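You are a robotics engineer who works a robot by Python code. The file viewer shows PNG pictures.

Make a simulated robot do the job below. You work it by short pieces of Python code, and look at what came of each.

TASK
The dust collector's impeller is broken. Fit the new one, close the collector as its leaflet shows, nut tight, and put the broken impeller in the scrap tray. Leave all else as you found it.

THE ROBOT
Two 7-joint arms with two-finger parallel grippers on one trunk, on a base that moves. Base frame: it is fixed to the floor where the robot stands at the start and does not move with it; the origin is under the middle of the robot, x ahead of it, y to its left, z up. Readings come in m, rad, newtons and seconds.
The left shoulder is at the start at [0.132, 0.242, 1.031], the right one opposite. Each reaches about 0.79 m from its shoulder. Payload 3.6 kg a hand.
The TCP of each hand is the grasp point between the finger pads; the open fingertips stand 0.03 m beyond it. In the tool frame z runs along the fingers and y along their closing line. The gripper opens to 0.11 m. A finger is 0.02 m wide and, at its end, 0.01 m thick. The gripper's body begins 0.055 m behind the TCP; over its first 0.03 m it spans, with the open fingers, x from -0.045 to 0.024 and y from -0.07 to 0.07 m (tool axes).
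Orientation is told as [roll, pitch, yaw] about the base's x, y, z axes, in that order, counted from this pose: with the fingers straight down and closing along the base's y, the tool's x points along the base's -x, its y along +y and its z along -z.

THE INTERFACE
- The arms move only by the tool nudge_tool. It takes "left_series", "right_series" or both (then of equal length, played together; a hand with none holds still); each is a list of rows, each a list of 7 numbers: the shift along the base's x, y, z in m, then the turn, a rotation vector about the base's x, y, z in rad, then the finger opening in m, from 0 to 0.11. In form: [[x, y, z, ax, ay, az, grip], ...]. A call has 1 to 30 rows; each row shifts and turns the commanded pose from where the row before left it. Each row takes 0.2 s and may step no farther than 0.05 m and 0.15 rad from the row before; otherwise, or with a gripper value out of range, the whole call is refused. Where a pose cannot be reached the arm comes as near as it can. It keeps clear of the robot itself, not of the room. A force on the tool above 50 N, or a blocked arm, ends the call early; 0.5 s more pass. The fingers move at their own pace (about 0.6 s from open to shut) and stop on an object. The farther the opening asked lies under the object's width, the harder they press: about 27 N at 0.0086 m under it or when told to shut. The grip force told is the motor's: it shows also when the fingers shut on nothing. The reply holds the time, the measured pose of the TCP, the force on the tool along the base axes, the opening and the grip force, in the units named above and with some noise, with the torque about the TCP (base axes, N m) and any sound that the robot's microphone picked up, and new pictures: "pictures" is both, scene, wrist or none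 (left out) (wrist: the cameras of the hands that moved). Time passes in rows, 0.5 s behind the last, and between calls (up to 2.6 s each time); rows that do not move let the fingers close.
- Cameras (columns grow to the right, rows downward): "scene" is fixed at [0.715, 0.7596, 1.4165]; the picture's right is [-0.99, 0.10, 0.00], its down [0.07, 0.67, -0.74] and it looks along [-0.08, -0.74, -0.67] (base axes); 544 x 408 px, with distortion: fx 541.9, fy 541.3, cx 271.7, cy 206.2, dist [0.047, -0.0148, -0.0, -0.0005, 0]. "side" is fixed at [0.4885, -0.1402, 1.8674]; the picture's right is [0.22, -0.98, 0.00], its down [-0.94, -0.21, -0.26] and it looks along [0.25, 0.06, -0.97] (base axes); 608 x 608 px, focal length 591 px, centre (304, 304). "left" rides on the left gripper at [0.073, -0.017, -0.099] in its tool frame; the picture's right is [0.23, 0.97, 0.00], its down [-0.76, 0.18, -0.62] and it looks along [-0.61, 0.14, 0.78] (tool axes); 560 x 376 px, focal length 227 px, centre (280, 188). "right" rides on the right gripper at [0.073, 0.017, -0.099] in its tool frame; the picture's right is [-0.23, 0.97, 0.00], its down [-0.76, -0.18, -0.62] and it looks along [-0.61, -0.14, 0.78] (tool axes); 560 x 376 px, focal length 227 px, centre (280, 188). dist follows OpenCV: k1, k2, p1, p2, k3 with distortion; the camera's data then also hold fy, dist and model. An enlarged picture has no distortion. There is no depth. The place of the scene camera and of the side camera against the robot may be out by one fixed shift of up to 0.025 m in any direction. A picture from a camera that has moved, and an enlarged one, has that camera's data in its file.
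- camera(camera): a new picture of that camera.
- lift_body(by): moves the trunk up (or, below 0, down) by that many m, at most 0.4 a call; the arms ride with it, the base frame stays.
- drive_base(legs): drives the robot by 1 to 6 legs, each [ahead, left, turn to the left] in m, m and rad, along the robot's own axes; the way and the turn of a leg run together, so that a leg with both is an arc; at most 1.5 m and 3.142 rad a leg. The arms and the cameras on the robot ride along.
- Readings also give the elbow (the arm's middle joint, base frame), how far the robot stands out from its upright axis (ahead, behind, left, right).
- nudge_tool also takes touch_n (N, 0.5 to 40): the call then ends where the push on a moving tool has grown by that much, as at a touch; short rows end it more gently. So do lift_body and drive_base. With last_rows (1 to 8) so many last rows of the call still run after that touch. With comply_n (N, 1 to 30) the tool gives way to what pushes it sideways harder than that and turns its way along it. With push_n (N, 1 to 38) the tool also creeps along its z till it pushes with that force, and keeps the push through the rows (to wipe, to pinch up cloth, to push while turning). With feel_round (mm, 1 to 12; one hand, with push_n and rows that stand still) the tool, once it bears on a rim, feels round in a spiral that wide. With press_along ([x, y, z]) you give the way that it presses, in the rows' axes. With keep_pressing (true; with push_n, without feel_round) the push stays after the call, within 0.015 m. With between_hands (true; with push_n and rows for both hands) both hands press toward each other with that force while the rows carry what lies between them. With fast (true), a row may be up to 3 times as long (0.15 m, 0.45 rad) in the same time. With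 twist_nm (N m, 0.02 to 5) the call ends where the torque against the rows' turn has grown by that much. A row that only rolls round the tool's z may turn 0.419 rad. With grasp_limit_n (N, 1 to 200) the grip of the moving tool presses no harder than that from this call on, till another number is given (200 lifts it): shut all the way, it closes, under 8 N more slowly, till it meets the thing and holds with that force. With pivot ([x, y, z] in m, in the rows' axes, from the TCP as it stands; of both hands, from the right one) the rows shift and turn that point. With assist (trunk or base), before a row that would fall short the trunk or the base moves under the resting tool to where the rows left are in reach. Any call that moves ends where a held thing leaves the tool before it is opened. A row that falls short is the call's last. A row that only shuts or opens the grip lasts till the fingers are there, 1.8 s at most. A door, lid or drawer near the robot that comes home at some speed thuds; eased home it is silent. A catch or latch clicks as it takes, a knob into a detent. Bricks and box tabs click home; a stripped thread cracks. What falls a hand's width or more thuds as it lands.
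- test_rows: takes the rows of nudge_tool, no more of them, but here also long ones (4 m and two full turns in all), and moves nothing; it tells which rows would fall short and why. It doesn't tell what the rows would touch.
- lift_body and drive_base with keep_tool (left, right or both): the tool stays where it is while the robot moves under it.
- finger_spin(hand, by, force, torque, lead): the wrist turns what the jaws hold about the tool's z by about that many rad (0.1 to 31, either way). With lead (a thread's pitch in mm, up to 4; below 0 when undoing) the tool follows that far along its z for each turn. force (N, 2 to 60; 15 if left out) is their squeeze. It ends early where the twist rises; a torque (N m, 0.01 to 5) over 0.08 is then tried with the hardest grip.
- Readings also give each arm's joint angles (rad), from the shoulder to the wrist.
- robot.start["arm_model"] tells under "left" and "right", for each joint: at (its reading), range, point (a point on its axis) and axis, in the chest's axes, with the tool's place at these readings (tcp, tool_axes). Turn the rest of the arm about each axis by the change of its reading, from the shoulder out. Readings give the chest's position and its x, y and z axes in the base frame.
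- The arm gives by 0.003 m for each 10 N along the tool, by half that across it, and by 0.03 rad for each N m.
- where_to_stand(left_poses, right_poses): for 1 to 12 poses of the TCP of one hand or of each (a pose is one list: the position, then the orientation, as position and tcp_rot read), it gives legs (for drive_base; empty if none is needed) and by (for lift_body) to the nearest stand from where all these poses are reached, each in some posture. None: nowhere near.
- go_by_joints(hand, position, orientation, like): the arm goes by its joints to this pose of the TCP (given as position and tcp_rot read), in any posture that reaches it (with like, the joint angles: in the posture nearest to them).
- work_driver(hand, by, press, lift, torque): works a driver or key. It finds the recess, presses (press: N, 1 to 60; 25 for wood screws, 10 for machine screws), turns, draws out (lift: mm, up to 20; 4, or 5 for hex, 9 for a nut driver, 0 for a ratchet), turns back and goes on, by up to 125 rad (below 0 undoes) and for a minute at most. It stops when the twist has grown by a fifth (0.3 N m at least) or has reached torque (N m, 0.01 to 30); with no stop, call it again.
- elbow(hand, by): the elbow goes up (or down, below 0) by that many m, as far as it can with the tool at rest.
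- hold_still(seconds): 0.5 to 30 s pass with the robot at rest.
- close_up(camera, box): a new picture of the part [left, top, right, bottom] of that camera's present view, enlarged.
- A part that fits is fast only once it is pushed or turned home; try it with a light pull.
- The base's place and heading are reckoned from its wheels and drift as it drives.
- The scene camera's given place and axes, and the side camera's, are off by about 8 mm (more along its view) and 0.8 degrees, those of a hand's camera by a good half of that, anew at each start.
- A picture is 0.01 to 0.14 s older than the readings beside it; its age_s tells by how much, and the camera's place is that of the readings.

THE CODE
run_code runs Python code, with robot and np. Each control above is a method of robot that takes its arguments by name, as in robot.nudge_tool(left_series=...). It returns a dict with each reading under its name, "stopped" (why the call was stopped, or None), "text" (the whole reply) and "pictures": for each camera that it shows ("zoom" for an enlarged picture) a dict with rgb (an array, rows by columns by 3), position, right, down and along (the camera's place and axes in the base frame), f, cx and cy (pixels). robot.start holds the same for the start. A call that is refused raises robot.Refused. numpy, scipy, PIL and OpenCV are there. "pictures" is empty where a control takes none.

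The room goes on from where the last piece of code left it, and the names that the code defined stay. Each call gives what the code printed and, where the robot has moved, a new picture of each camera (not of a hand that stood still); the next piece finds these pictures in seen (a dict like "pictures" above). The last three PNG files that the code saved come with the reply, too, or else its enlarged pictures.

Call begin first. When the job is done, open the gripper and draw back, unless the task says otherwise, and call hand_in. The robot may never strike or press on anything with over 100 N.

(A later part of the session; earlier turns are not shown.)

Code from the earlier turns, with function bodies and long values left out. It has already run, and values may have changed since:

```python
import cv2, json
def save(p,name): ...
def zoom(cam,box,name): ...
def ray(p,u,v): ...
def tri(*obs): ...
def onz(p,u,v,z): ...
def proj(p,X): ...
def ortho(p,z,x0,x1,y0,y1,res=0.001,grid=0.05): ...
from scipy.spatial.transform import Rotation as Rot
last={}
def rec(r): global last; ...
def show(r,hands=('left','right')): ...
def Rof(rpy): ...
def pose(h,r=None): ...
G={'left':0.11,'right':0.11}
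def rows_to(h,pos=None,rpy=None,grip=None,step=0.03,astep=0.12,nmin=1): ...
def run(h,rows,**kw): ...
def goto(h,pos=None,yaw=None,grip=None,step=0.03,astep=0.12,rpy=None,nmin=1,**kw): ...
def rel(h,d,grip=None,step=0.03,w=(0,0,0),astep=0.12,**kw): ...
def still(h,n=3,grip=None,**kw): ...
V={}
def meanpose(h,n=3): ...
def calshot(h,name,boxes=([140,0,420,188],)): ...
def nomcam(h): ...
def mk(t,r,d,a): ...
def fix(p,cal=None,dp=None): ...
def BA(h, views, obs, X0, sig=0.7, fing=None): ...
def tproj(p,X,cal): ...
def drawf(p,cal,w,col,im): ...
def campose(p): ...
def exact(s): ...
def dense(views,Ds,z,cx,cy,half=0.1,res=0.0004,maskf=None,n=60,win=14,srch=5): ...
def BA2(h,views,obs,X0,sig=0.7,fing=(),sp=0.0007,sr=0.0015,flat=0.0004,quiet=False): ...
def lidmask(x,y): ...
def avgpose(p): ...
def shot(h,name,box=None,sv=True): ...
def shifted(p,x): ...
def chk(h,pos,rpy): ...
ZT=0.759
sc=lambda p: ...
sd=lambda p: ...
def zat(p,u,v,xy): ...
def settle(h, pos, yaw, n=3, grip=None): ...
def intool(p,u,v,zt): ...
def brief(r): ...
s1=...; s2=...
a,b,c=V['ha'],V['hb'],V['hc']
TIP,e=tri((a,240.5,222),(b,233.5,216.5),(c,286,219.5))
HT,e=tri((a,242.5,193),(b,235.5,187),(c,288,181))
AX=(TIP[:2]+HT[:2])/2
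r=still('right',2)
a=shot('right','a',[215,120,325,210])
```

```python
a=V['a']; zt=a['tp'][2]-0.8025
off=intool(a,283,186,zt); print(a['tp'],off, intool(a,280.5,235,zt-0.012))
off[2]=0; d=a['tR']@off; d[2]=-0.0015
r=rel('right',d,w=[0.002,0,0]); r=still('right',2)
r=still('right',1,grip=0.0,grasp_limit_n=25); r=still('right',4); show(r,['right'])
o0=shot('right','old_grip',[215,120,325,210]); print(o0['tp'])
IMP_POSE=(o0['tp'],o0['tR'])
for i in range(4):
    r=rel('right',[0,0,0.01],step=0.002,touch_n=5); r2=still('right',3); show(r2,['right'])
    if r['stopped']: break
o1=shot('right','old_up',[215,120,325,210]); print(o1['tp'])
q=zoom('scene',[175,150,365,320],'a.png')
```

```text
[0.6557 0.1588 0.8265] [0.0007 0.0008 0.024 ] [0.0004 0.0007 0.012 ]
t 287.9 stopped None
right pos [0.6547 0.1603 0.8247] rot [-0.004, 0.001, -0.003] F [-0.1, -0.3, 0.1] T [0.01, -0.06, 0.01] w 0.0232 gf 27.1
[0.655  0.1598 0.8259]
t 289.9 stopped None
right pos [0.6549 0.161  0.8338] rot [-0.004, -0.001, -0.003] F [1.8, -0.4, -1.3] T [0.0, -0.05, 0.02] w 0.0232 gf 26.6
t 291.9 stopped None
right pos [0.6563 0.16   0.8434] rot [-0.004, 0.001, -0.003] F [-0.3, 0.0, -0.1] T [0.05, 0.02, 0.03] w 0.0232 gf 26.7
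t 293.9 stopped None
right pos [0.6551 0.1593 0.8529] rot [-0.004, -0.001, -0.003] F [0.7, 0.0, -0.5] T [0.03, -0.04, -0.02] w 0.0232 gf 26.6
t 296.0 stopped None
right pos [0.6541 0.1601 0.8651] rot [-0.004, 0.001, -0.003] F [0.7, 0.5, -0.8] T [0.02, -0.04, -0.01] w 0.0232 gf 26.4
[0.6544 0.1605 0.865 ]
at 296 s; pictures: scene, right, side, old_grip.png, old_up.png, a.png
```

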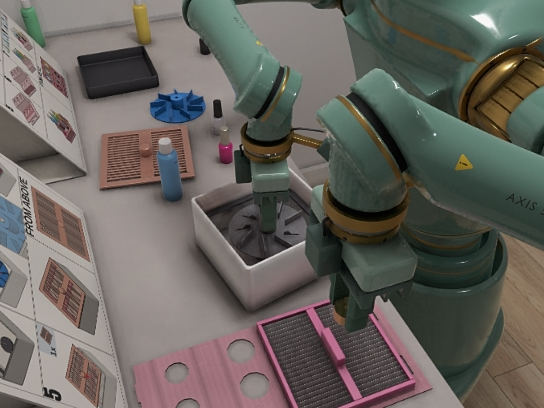

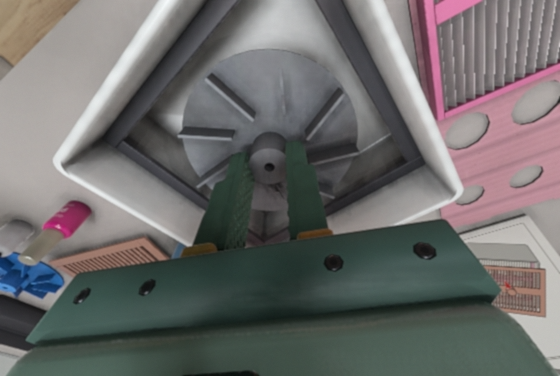

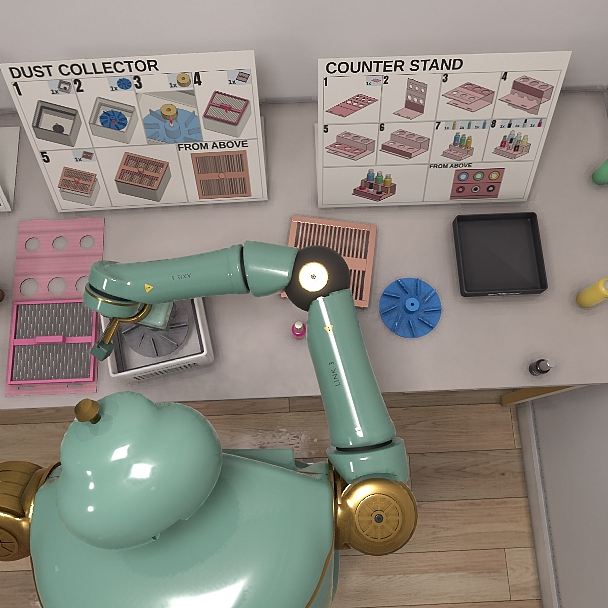

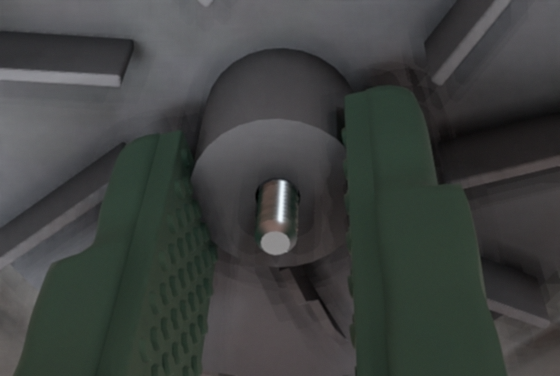

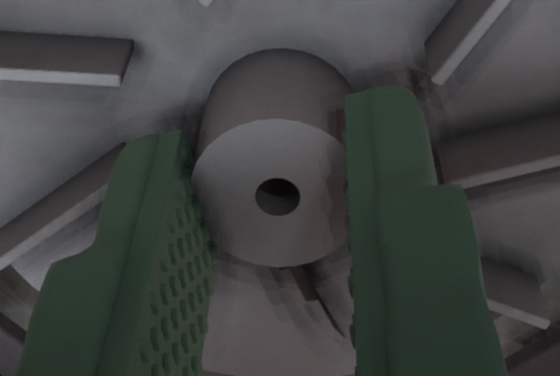

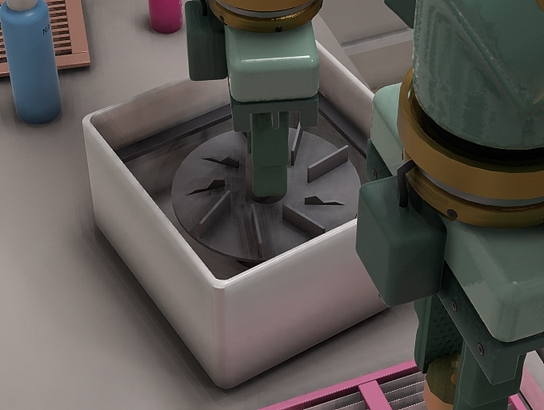

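```python
r=rel('right',[0,0,0.05],step=0.008,touch_n=5); show(r,['right'])
assert not r['stopped']
r=rel('right',[0,0,0.065],step=0.015)
tz=zoom('side',[445,205,555,315],'_s.png'); tc=zoom('scene',[65,35,175,115],'a.png')
r=goto('right',[0.78,-0.2,0.98],yaw=-0.2,step=0.025)
if chk('right',[0.94,-0.44,0.93],[0,0,-0.4]):
    r=goto('right',[0.94,-0.44,0.93],yaw=-0.4,step=0.025)
r=still('right',2); show(r,['right']); print(r['right_joint angles'])
p=shot('right','_t',sv=False)
save(np.hstack([ortho(p,ZT+0.03,0.8,1.1,-0.6,-0.3,0.0005),ortho(sd(tz),ZT+0.03,0.8,1.1,-0.6,-0.3,0.0005)]),'b.png')
```

```text
t 298.5 stopped None
right pos [0.6551 0.1594 0.914 ] rot [-0.004, 0.001, -0.003] F [0.0, 0.1, 0.0] T [-0.03, -0.04, 0.01] w 0.0232 gf 27.2
pos err [ 0.0018 -0.0002 -0.0033] t: 303.5
left_position: [0.5991, 0.4206, 0.9796]
left_tcp_rot: [-0.003, 0.001, 0.249]
left_force: [0.1, 0.5, -0.7]
left_ft_torque: [-0.04, -0.03, 0.04]
left_grip_width: 0.0255
left_finger_force: 15.8
left_joint angles: [-0.475, 1.796, 1.178, 2.035, 2.728, -2.299, 1.546]
left_elbow: [0.3396, 0.5158, 
right hand would fall short: row 10 (row 10: joint 3, 7 at its end (1 is at the shoulder); short by 0.02 m and 0.017 rad; another posture of the arm reaches the last pose; with assist the robot looks for a place from which the rows are in reach)
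t 303.9 stopped None
right pos [ 0.778  -0.1997  0.9833] rot [0.005, 0.0, -0.195] F [-0.2, 0.3, 0.4] T [-0.01, -0.01, 0.01] w 0.0232 gf 27.0
[2.478, 1.009, -1.792, 2.044, -1.866, 2.065, -2.384]
at 304 s; pictures: scene, right, side, _s.png, a.png, b.png
```

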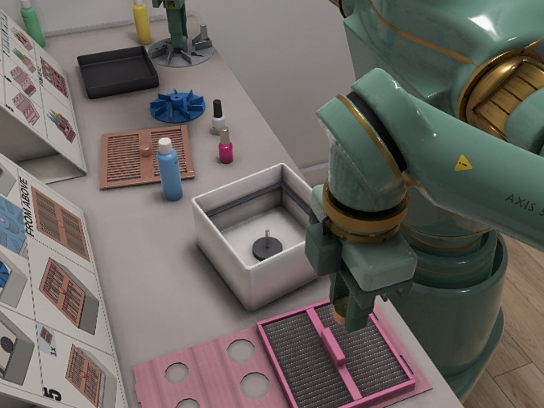

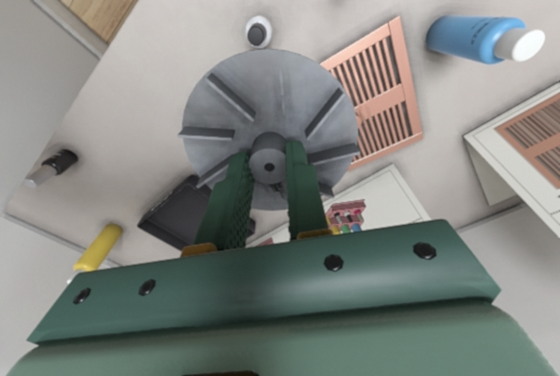

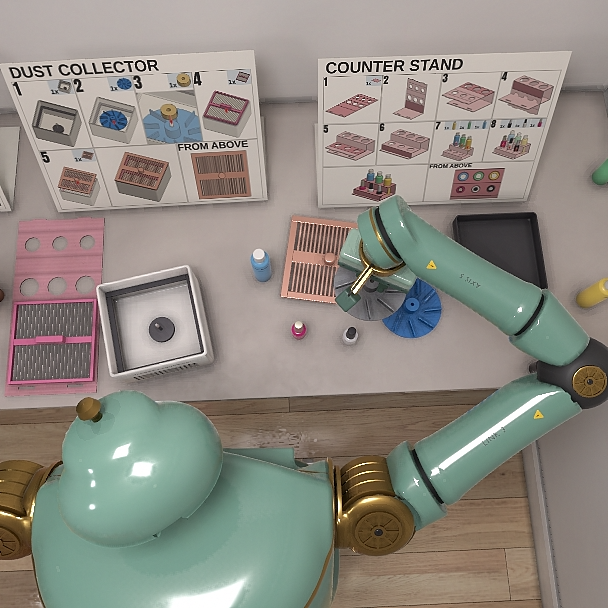

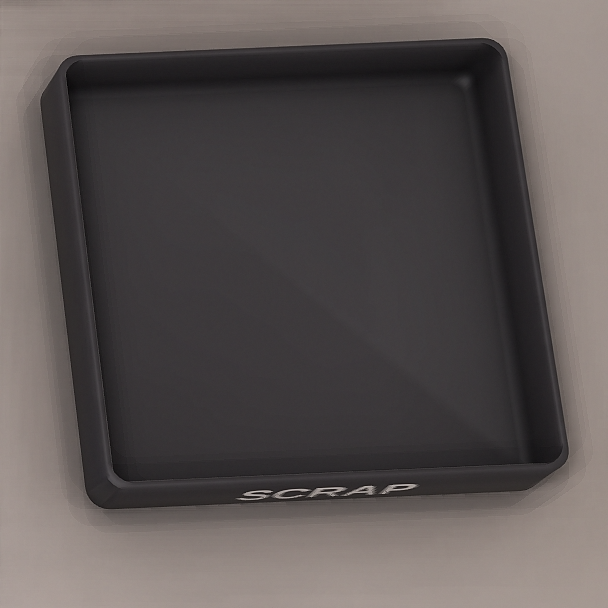

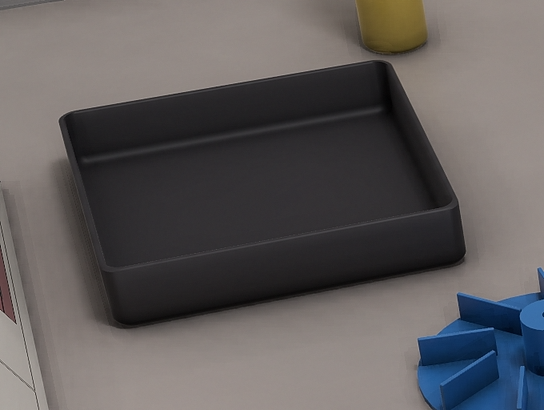

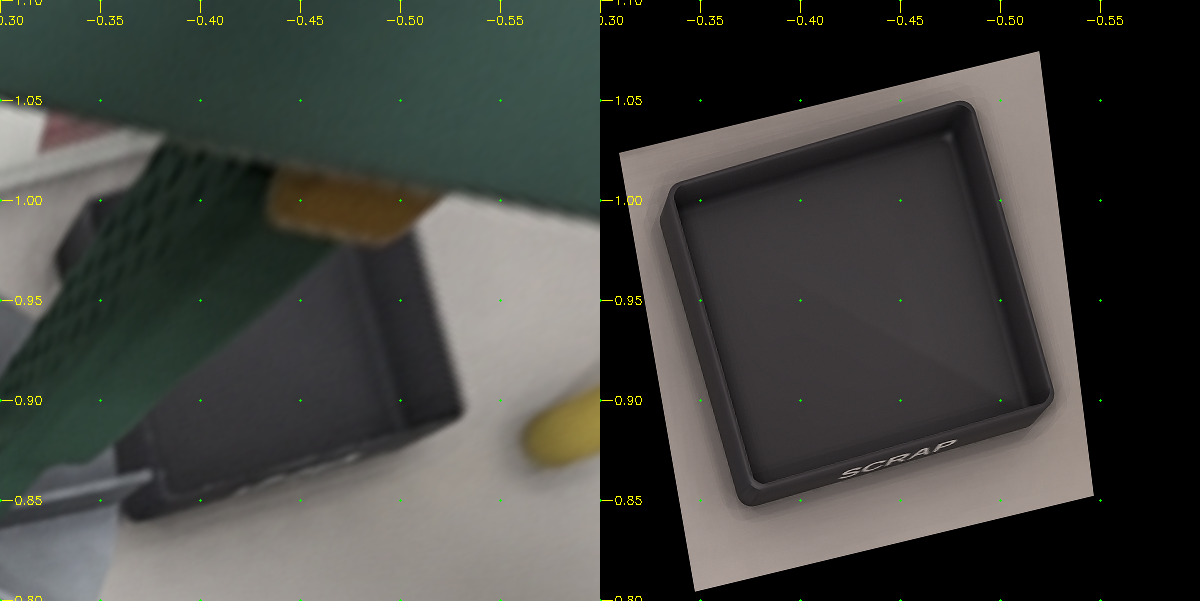

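```python
def path_rows(h,pts,step=0.025):
    p,R=pose(h); rows=[]
    for pos,rpy in pts:
        d=np.array(pos)-p; Rn=Rof(rpy); w=Rot.from_matrix(Rn@R.T).as_rotvec()
        n=max(1,int(np.ceil(np.linalg.norm(d)/step)),int(np.ceil(np.linalg.norm(w)/0.12)))
        rows+=[[float(x) for x in (*(d/n),*(w/n),G[h])]]*n; p=np.array(pos); R=Rn
    return rows
for y_ in(-0.8,-1.1,-1.5):
    rows=path_rows('right',[([0.946,-0.437,0.9],[0,0,y_]),([0.946,-0.437,0.805],[0,0,y_])])
    print(y_,len(rows),robot.test_rows(right_series=rows)['text'])
```

```text
-0.8 17 every row is in reach
-1.1 17 every row is in reach
-1.5 17 every row is in reach
at 304 s; pictures: scene, side
```

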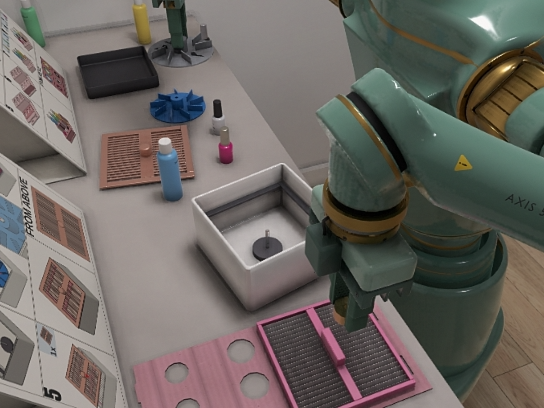

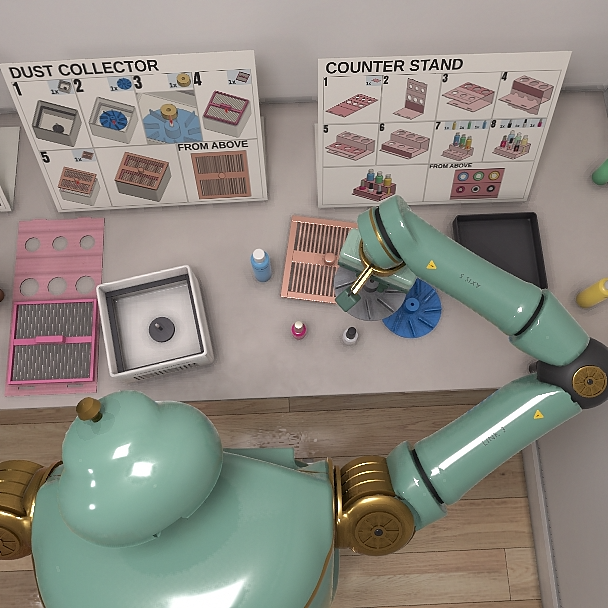

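```python
r=goto('right',[0.946,-0.437,0.93],yaw=-0.9,step=0.02)
print(r['right_elbow'])
r=goto('right',[0.946,-0.437,0.85],yaw=-0.9,step=0.012,touch_n=4)
r=still('right',2); show(r,['right']); print(r['right_elbow'],r['right_joint angles'])
tc=zoom('scene',[55,15,185,125],'a.png')
```

```text
pos err [-0.0012 -0.0002  0.0048] t: 307.4
left_position: [0.5992, 0.4202, 0.9798]
left_tcp_rot: [-0.003, 0.001, 0.249]
left_force: [0.4, 0.2, -0.1]
left_ft_torque: [0.01, 0.03, 0.01]
left_grip_width: 0.0255
left_finger_force: 16.0
left_joint angles: [-0.473, 1.796, 1.178, 2.035, 2.728, -2.299, 1.546]
left_elbow: [0.3396, 0.5158, 1.
[0.663, -0.4812, 1.0906]
pos err [ 0.0017  0.0015 -0.0033] t: 310.9
left_position: [0.5992, 0.4202, 0.9798]
left_tcp_rot: [-0.003, 0.001, 0.249]
left_force: [-0.2, 0.2, -0.3]
left_ft_torque: [-0.01, -0.05, 0.01]
left_grip_width: 0.0255
left_finger_force: 16.2
left_joint angles: [-0.475, 1.796, 1.178, 2.035, 2.728, -2.299, 1.546]
left_elbow: [0.3396, 0.5158,
t 311.4 stopped None
right pos [ 0.9436 -0.4373  0.8518] rot [0.002, -0.003, -0.895] F [0.5, -0.3, -0.7] T [-0.04, 0.0, 0.02] w 0.0232 gf 27.1
[0.6584, -0.4908, 1.0583] [2.152, 1.15, -1.925, 1.223, -2.0, 1.806, -2.524]
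at 311 s; pictures: scene, right, side, a.png
```

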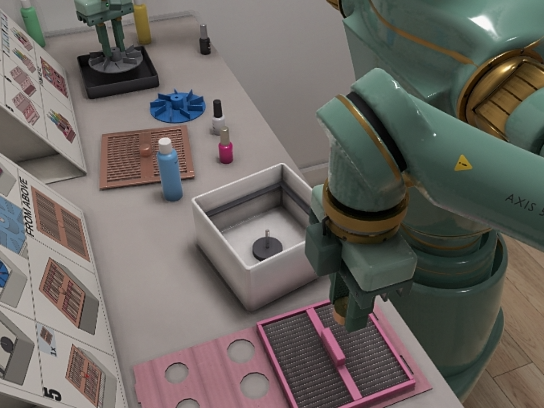

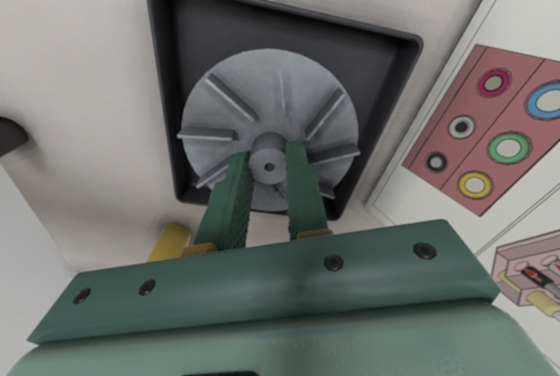

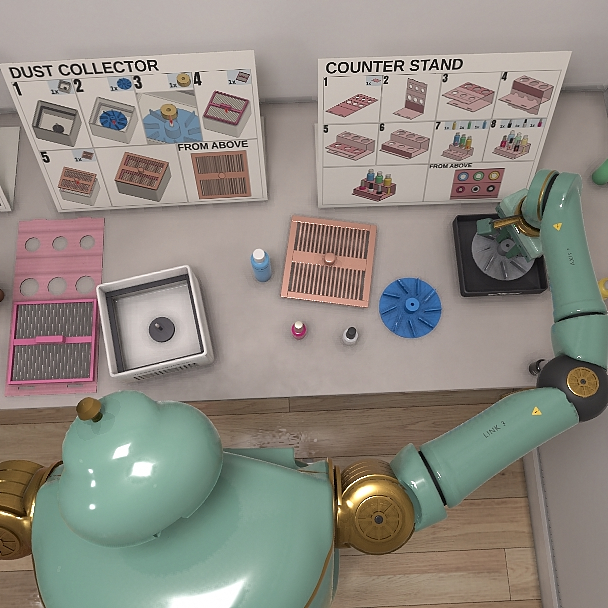

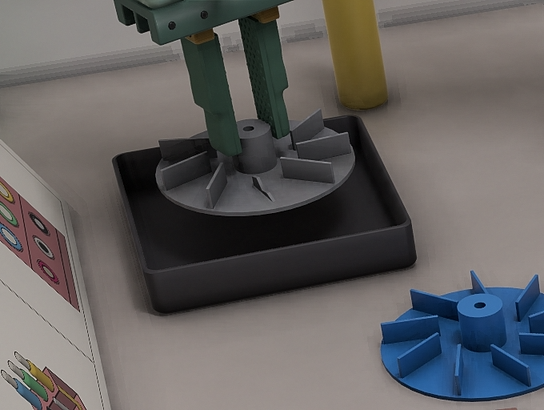

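```python
r=rel('right',[0.001,0,-0.03],step=0.005,touch_n=3)
if not r['stopped']: r=rel('right',[0,0,-0.025],step=0.002,touch_n=2.5)
r=still('right',2); show(r,['right'])
assert r['right_position'][2]<0.815
r=still('right',1,grip=0.04); r=still('right',2)
r=rel('right',[0,0,0.11],step=0.02)
NI=np.array([0.807,-0.292])
r=goto('right',[*NI,0.89],yaw=-1.6); r=still('right',2); a=shot('right','ia',[235,75,315,145],sv=False); print(last['right_joint angles'])
r=goto('right',[*NI,0.86],yaw=-0.3); r=still('right',2); b=shot('right','ib',[230,90,310,160],sv=False); print(last['right_joint angles'])
save(np.hstack([a['rgb'],b['rgb']]),'a.png')
```

```text
STOPPED: stopped in row 7 (right hand): the force on the tool changed by as much as was asked; the commanded pose now lies on the row's line, as far along as the tool got
t 315.7 stopped None
right pos [ 0.9444 -0.4366  0.8125] rot [0.002, -0.003, -0.895] F [-0.5, 0.3, -0.7] T [-0.03, 0.0, 0.03] w 0.0232 gf 27.1
[2.194, 1.286, -1.745, 2.049, -2.107, 2.005, -1.208]
[2.231, 1.295, -1.883, 2.063, -2.075, 1.871, -2.443]
at 324 s; pictures: scene, right, side, a.png
```

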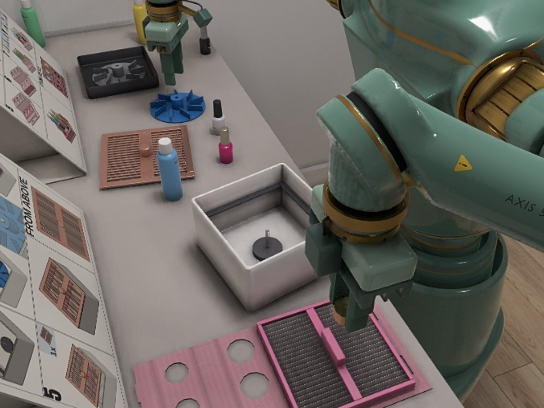

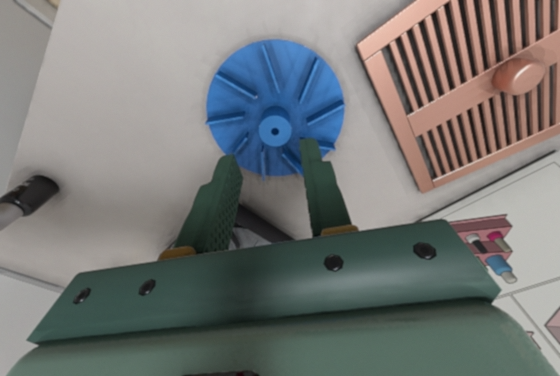

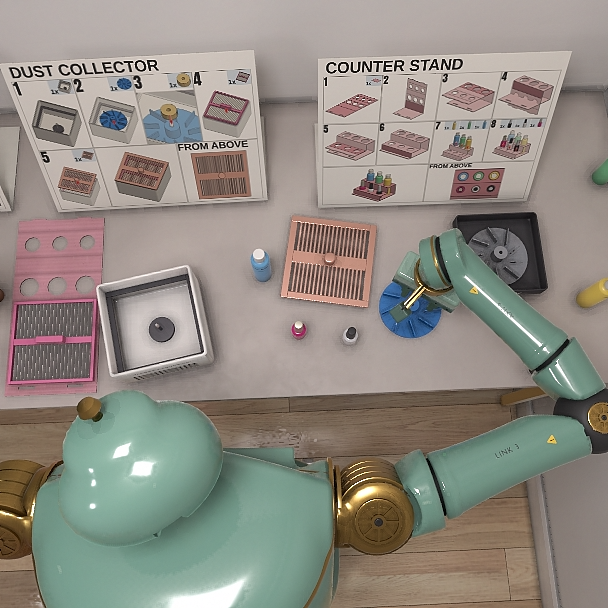

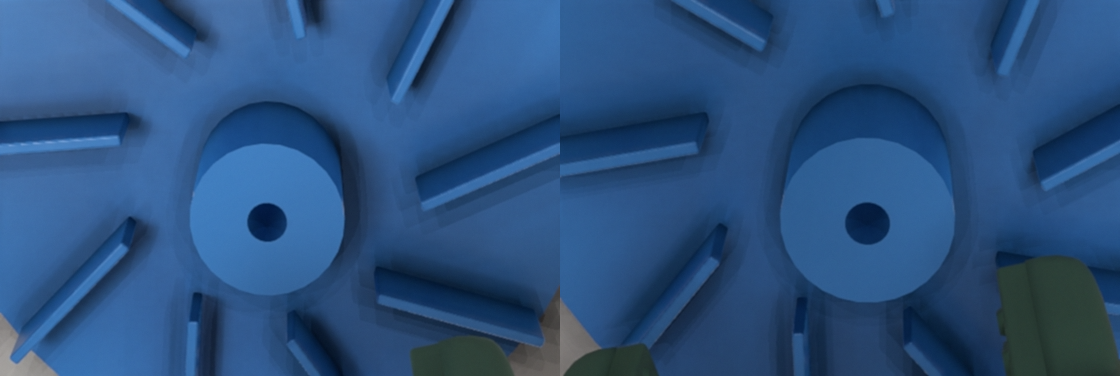

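```python
a,b=V['ia'],V['ib']
NH,e=tri((a,267,222),(b,307,223.5)); print(NH,e)
def hole(p,guess,rad):
    g=cv2.GaussianBlur(p['rgb'].astype(np.float32).sum(2),(0,0),1)
    c=np.array(guess,float)
    for it in range(3):
        pts=[]
        for an in np.linspace(0,2*np.pi,48,endpoint=False):
            rs=np.linspace(rad*0.6,rad*1.4,41); d=np.array([np.cos(an),np.sin(an)])
            xy=c+rs[:,None]*d
            v=cv2.remap(g,xy[:,0].astype(np.float32)[None],xy[:,1].astype(np.float32)[None],cv2.INTER_LINEAR)[0]
            k=np.argmax(np.gradient(v)); pts.append(xy[k])
        el=cv2.fitEllipse(np.array(pts,np.float32)); c=np.array(el[0])
    return c,np.array(el[1])
print('ref hole',hole(V['old_up'],(277.5,196.5),21))
settle('right',[NH[0],NH[1],NH[2]+0.045],-0.3)
r=rel('right',[0,0,-0.022],step=0.003,touch_n=3); r=still('right',2); show(r,['right'])
a=shot('right','a',[215,120,325,210]); print(hole(a,(278,195),21))
```

```text
[ 0.8072 -0.2917  0.7856] [0.0001, 0.0001]
ref hole (array([277.1731, 196.5195]), array([37.6194, 44.8007]))
settled [ 0.8053 -0.2925  0.8315] [ 0.0015 -0.0022 -0.3041]
t 330.2 stopped None
right pos [ 0.8052 -0.2923  0.8091] rot [-0.002, -0.001, -0.298] F [-0.5, 0.1, -0.8] T [-0.01, 0.02, -0.03] w 0.0403 gf 0.1
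(array([283.8143, 192.9872]), array([37.457 , 44.6221]))
at 330 s; pictures: scene, right, side, a.png
```

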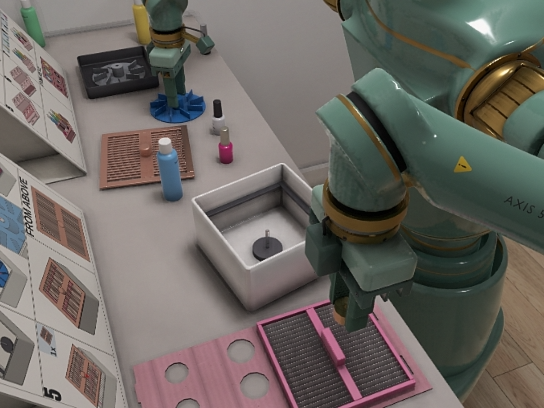

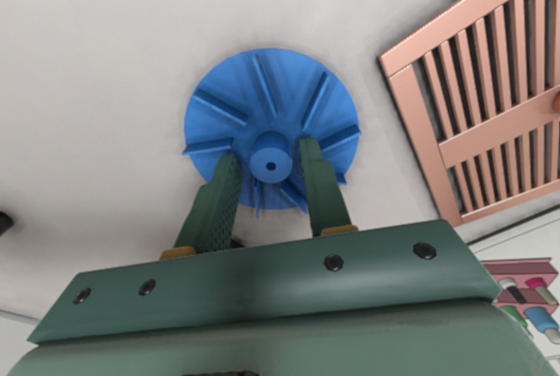

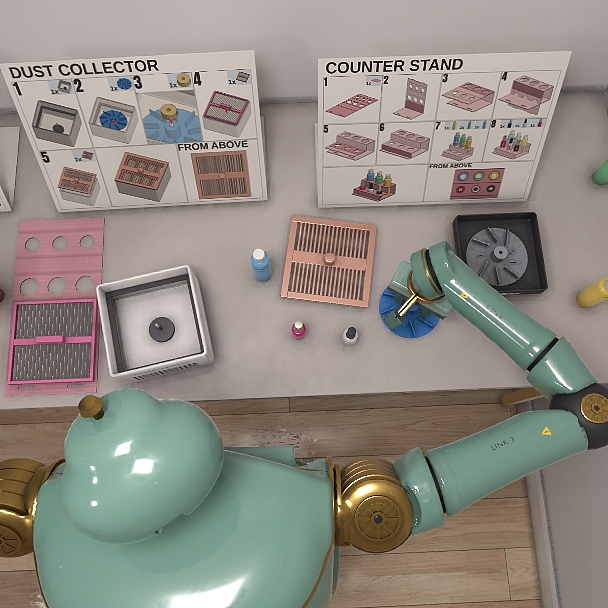

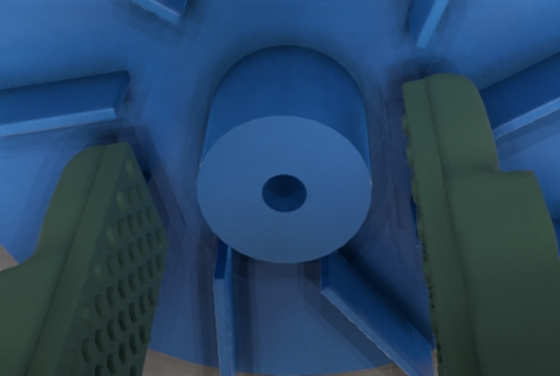

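```python
ref=intool(V['old_up'],277.2,196.5,0.0228)
cur=intool(a,283.8,193,0.0235); print(ref,cur)
off=cur-ref; d=a['tR']@off; print(d)
r=rel('right',d); r=still('right',2)
r=still('right',1,grip=0.0,grasp_limit_n=25); r=still('right',4); show(r,['right'])
r=rel('right',[0,0,0.03],step=0.005); r=still('right',2)
n=shot('right','new_up',[215,120,325,210]); h=hole(n,(278,195),21); print(h, intool(n,*h[0],0.0228)-ref)
r=rel('right',[0,0,0.14],step=0.02)
s1=zoom('scene',[235,210,300,265],'a.png'); s2=zoom('side',[125,290,195,360],'b.png')
r=goto('right',[0.75,-0.05,0.98],yaw=0.0,step=0.025)
r=goto('right',[IMP_POSE[0][0],IMP_POSE[0][1],0.96],yaw=0.0,step=0.025)
show(r,['right']); print(r['right_joint angles'])
```

```text
[-0.0002 -0.0002  0.0228] [-0.0002  0.0007  0.0235]
[ 0.0003  0.0009 -0.0007]
t 332.8 stopped None
right pos [ 0.8065 -0.2907  0.8076] rot [-0.002, -0.001, -0.298] F [-0.2, -0.1, 0.7] T [-0.03, -0.04, 0.01] w 0.0246 gf 26.7
(array([276.1721, 195.0133]), array([37.6792, 45.1321])) [ 0.0003 -0.0001 -0.    ]
t 341.7 stopped None
right pos [0.6565 0.1577 0.9608] rot [-0.001, 0.001, 0.0] F [0.0, -0.4, -1.0] T [0.01, -0.03, -0.01] w 0.0243 gf 26.8
[2.267, -0.126, -1.576, 1.485, -1.794, 1.885, -1.897]
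at 342 s; pictures: scene, right, side, new_up.png, a.png, b.png
```

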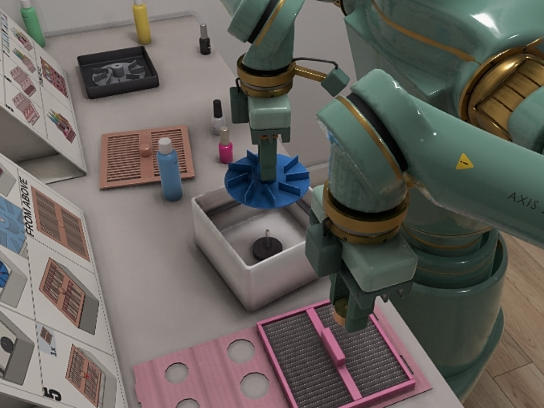

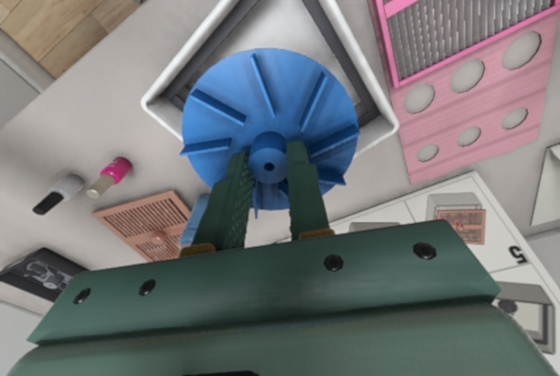

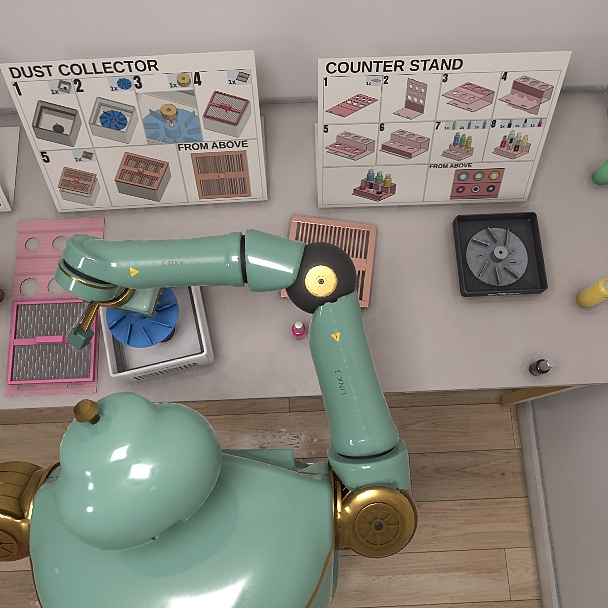

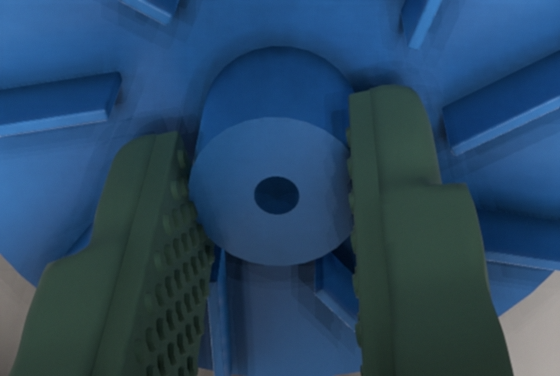

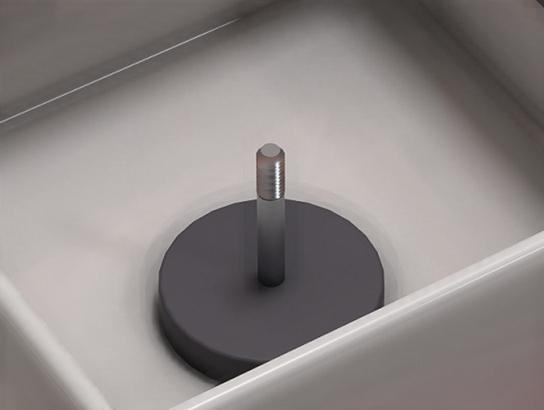

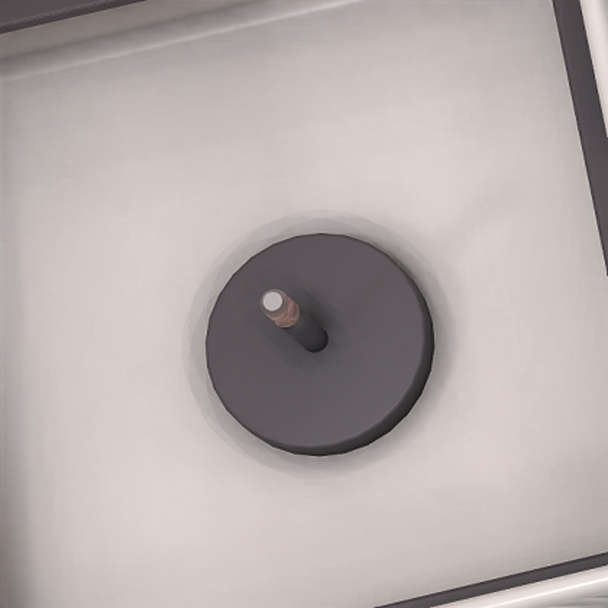

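```python
r=goto('right',[0.6554,0.1598,0.915],yaw=0.0,step=0.012)
settle('right',[0.6554,0.1598,0.915],0.0)
r=rel('right',[0,0,-0.045],step=0.005,touch_n=3)
assert not r['stopped']
settle('right',[0.6554,0.1598,0.869],0.0)
for i in range(3):
    r=rel('right',[0,0,-0.006],step=0.001,touch_n=3); r2=still('right',3); show(r2,['right'])
    if r['stopped']: break
n=shot('right','a',[215,120,325,210]); print(n['tp'])
```

```text
settled [0.6545 0.1595 0.9152] [-0.0014  0.0012  0.0003]
settled [0.6553 0.16   0.8696] [-0.0004  0.0005  0.0017]
t 353.2 stopped None
right pos [0.6556 0.16   0.8637] rot [-0.001, 0.001, 0.001] F [-0.4, 1.0, -1.1] T [0.01, -0.02, -0.03] w 0.0243 gf 26.7
t 355.4 stopped None
right pos [0.6564 0.1606 0.8563] rot [-0.001, 0.001, 0.001] F [-0.9, -0.5, -1.3] T [-0.06, 0.02, 0.01] w 0.0243 gf 27.4
t 357.6 stopped None
right pos [0.6547 0.1596 0.8527] rot [-0.001, 0.0, 0.0] F [1.9, -0.6, -0.1] T [0.0, -0.08, 0.0] w 0.0243 gf 26.2
[0.6549 0.1594 0.8526]
at 358 s; pictures: scene, right, side, a.png
```

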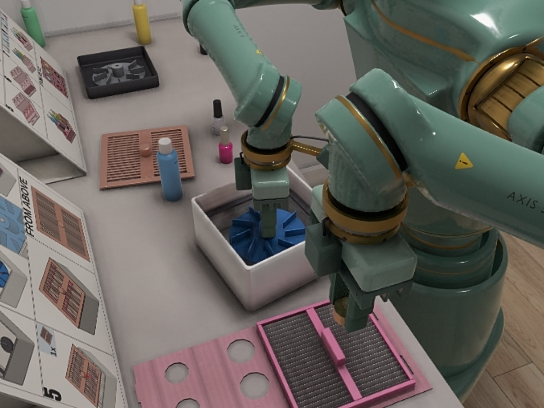

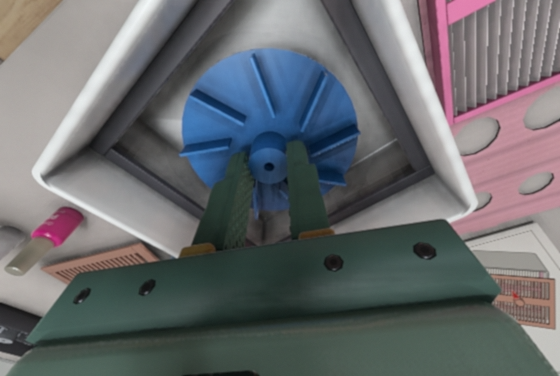

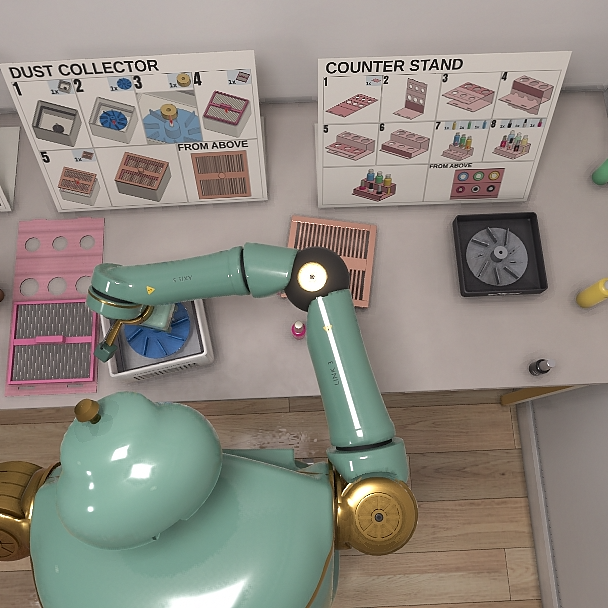

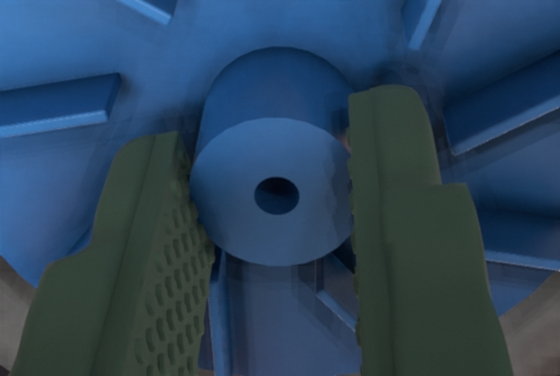

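```python
for i in range(4):
    r=rel('right',[0,0,-0.009],step=0.0012,touch_n=5); r2=still('right',3); show(r2,['right'])
    if r['stopped']: break
n=shot('right','a',[215,120,325,210]); print(n['tp'])
save(np.hstack([V['old_grip']['rgb'],n['rgb']]),'a.png')
```

```text
STOPPED: stopped in row 5 (right hand): the force on the tool changed by as much as was asked; the commanded pose now lies on the row's line, as far along as the tool got
t 359.7 stopped None
right pos [0.6542 0.1596 0.8506] rot [-0.001, 0.0, 0.001] F [0.3, 0.0, 1.0] T [0.01, -0.04, 0.0] w 0.0243 gf 27.5
[0.6546 0.1592 0.8502]
at 360 s; pictures: scene, side, a.png
```

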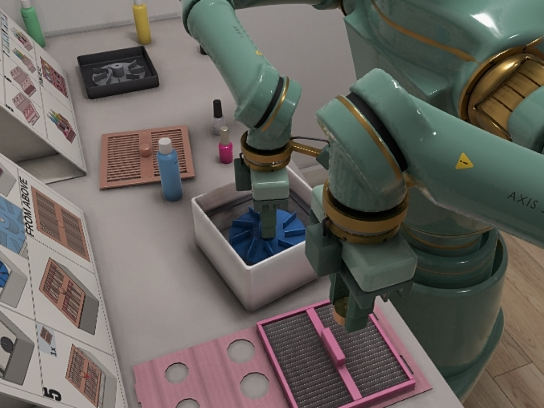

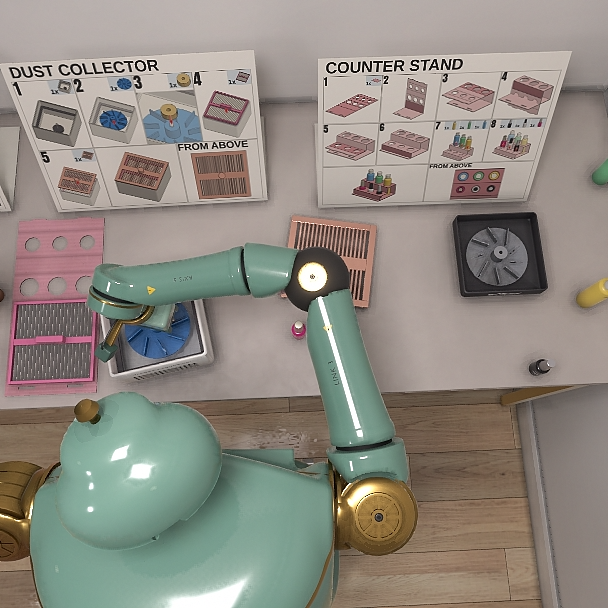

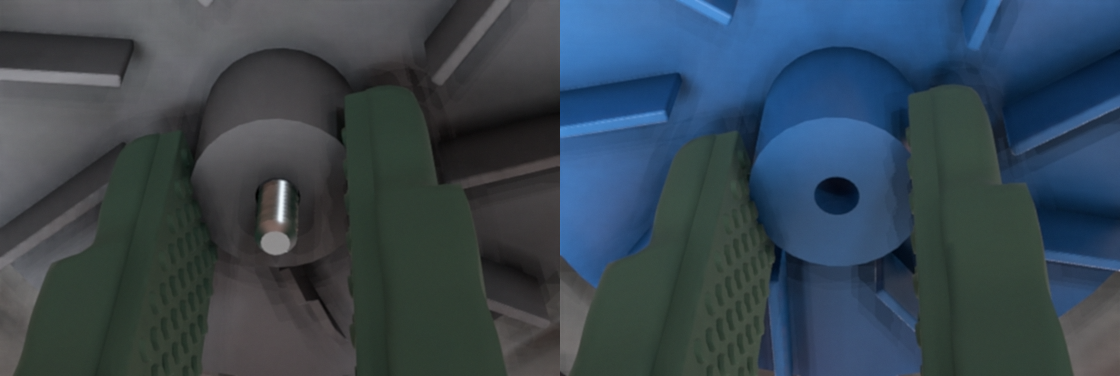

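```python
def meanF(h,n=8):
    r=still(h,n); print(h,'mean F',r.get(h+'_mean force'),'pos',r[h+'_position'],'T',r[h+'_ft_torque']); return np.array(r.get(h+'_mean force'))
r=rel('right',[0,0,0.0015]); meanF('right')
r=rel('right',[0.0006,0,0]); meanF('right')
r=rel('right',[0,0,-0.008],step=0.0008,touch_n=5); meanF('right')
```

```text
right mean F [1.61, -0.81, -0.64] pos [0.6545, 0.1594, 0.8516] T [-0.03, -0.07, 0.01]
right mean F [-0.06, 0.06, -0.42] pos [0.6554, 0.1596, 0.852] T [-0.01, 0.0, 0.0]
right mean F [-0.68, -1.42, -0.4] pos [0.6555, 0.16, 0.8442] T [-0.06, 0.06, -0.06]
at 368 s; pictures: scene, right, side
```

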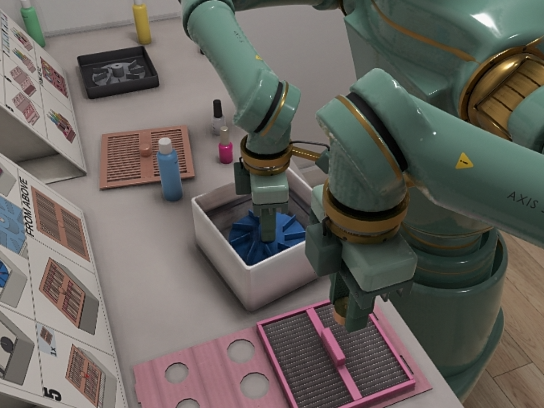

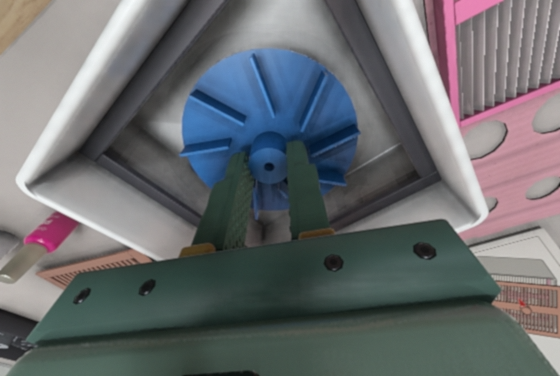

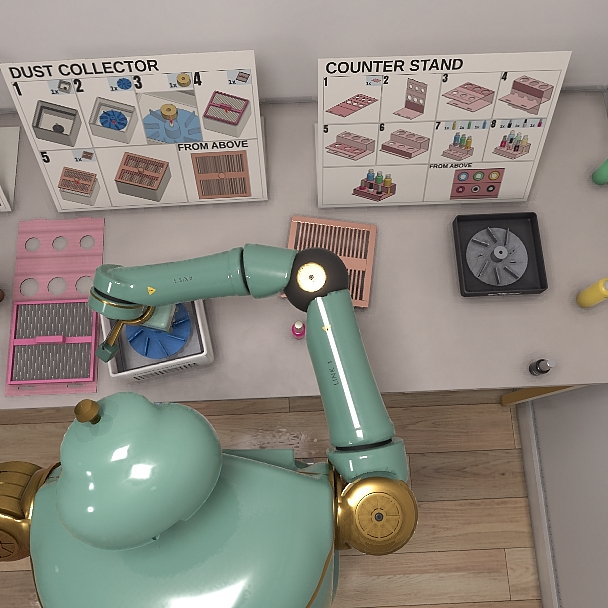

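```python
F=np.array([-0.68,-1.42,0])
for i in range(5):
    r=rel('right',[F[0]*0.00015,F[1]*0.00015,0])
    r=rel('right',[0,0,-0.006],step=0.001,touch_n=6); F=meanF('right',5)
    if r['stopped']: break
n=shot('right','a',[215,120,325,210]); print(n['tp'])
save(np.hstack([V['old_grip']['rgb'],n['rgb']]),'a.png')
```

```text
right mean F [-0.76, 0.43, -0.99] pos [0.6568, 0.16, 0.8372] T [0.04, 0.05, 0.0]
right mean F [0.62, -0.33, -0.32] pos [0.655, 0.1596, 0.8317] T [0.01, -0.05, -0.01]
right mean F [1.46, -0.53, -0.35] pos [0.6559, 0.1586, 0.8255] T [-0.02, -0.05, 0.0]
STOPPED: stopped in row 6 (right hand): the force on the tool changed by as much as was asked; the commanded pose now lies on the row's line, as far along as the tool got
right mean F [-0.07, -0.26, -0.36] pos [0.6566, 0.1603, 0.8251] T [-0.02, -0.01, 0.0]
[0.6565 0.1604 0.8257]
at 380 s; pictures: scene, right, side, a.png
```

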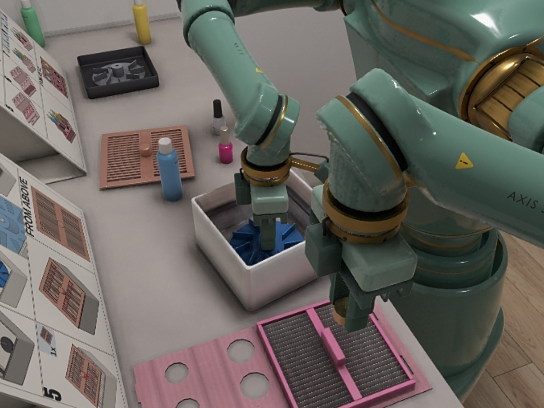

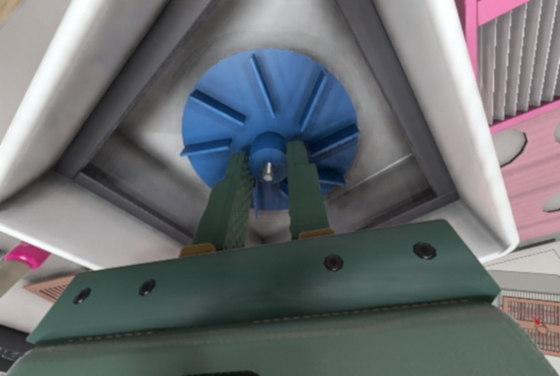

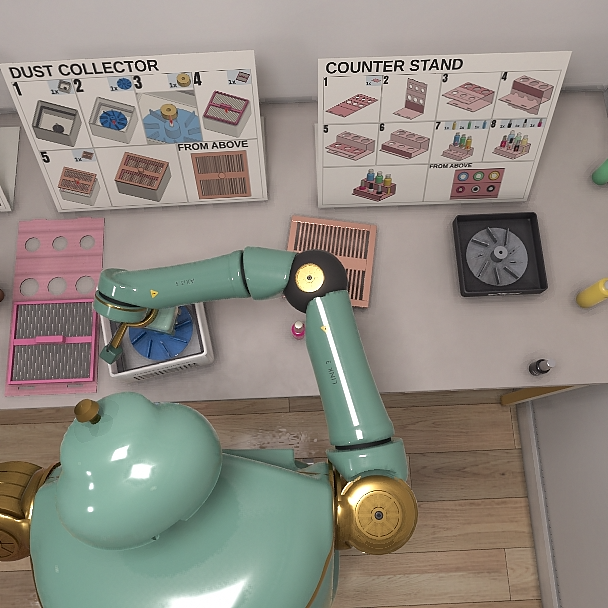

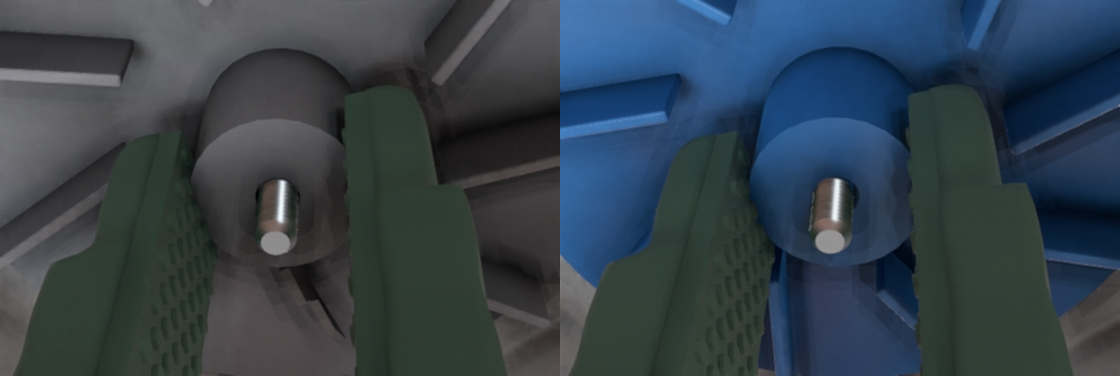

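```python
r=rel('right',[0,0,-0.0006]); meanF('right',3)
r=still('right',1,grip=0.04); r=still('right',2)
r=rel('right',[0,0,0.14],step=0.02)
r=goto('right',[0.76,-0.2,0.98],yaw=0.0)
s1=zoom('scene',[235,200,300,255],'b.png'); s2=zoom('side',[125,290,195,360],'_s.png')
r=goto('left',[0.656,0.1595,0.96],yaw=0.0,step=0.025)
r=goto('left',[0.656,0.1595,0.89],yaw=0.0,step=0.015)
r=still('left',2); a=shot('left','ta',[235,85,315,155],sv=False); print(last['left_joint angles'])
r=goto('left',[0.656,0.1595,0.89],yaw=-2.2)
r=still('left',2); b=shot('left','tb',[235,85,315,155],sv=False); print(last['left_joint angles'])
r=goto('left',[0.656,0.1595,0.88],yaw=-1.1)
r=still('left',2); c=shot('left','tc',[235,85,315,155],sv=False); print(last['left_joint angles'])
n=shot('left','tn',[220,120,320,200],sv=False)
save(np.vstack([np.hstack([a['rgb'],b['rgb']]),np.hstack([c['rgb'],n['rgb']])]),'a.png')
```

```text
right mean F [-0.37, 0.23, 1.22] pos [0.6564, 0.1591, 0.8243] T [0.05, 0.02, 0.0]
[-0.82, 2.545, 1.264, 2.171, 2.318, -1.592, 1.714]
[-0.942, 2.522, 1.379, 2.176, 2.309, -1.716, -0.394]
[-0.778, 2.56, 1.164, 2.189, 2.257, -1.473, 0.564]
at 400 s; pictures: scene, right, left, side, b.png, _s.png, a.png
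```

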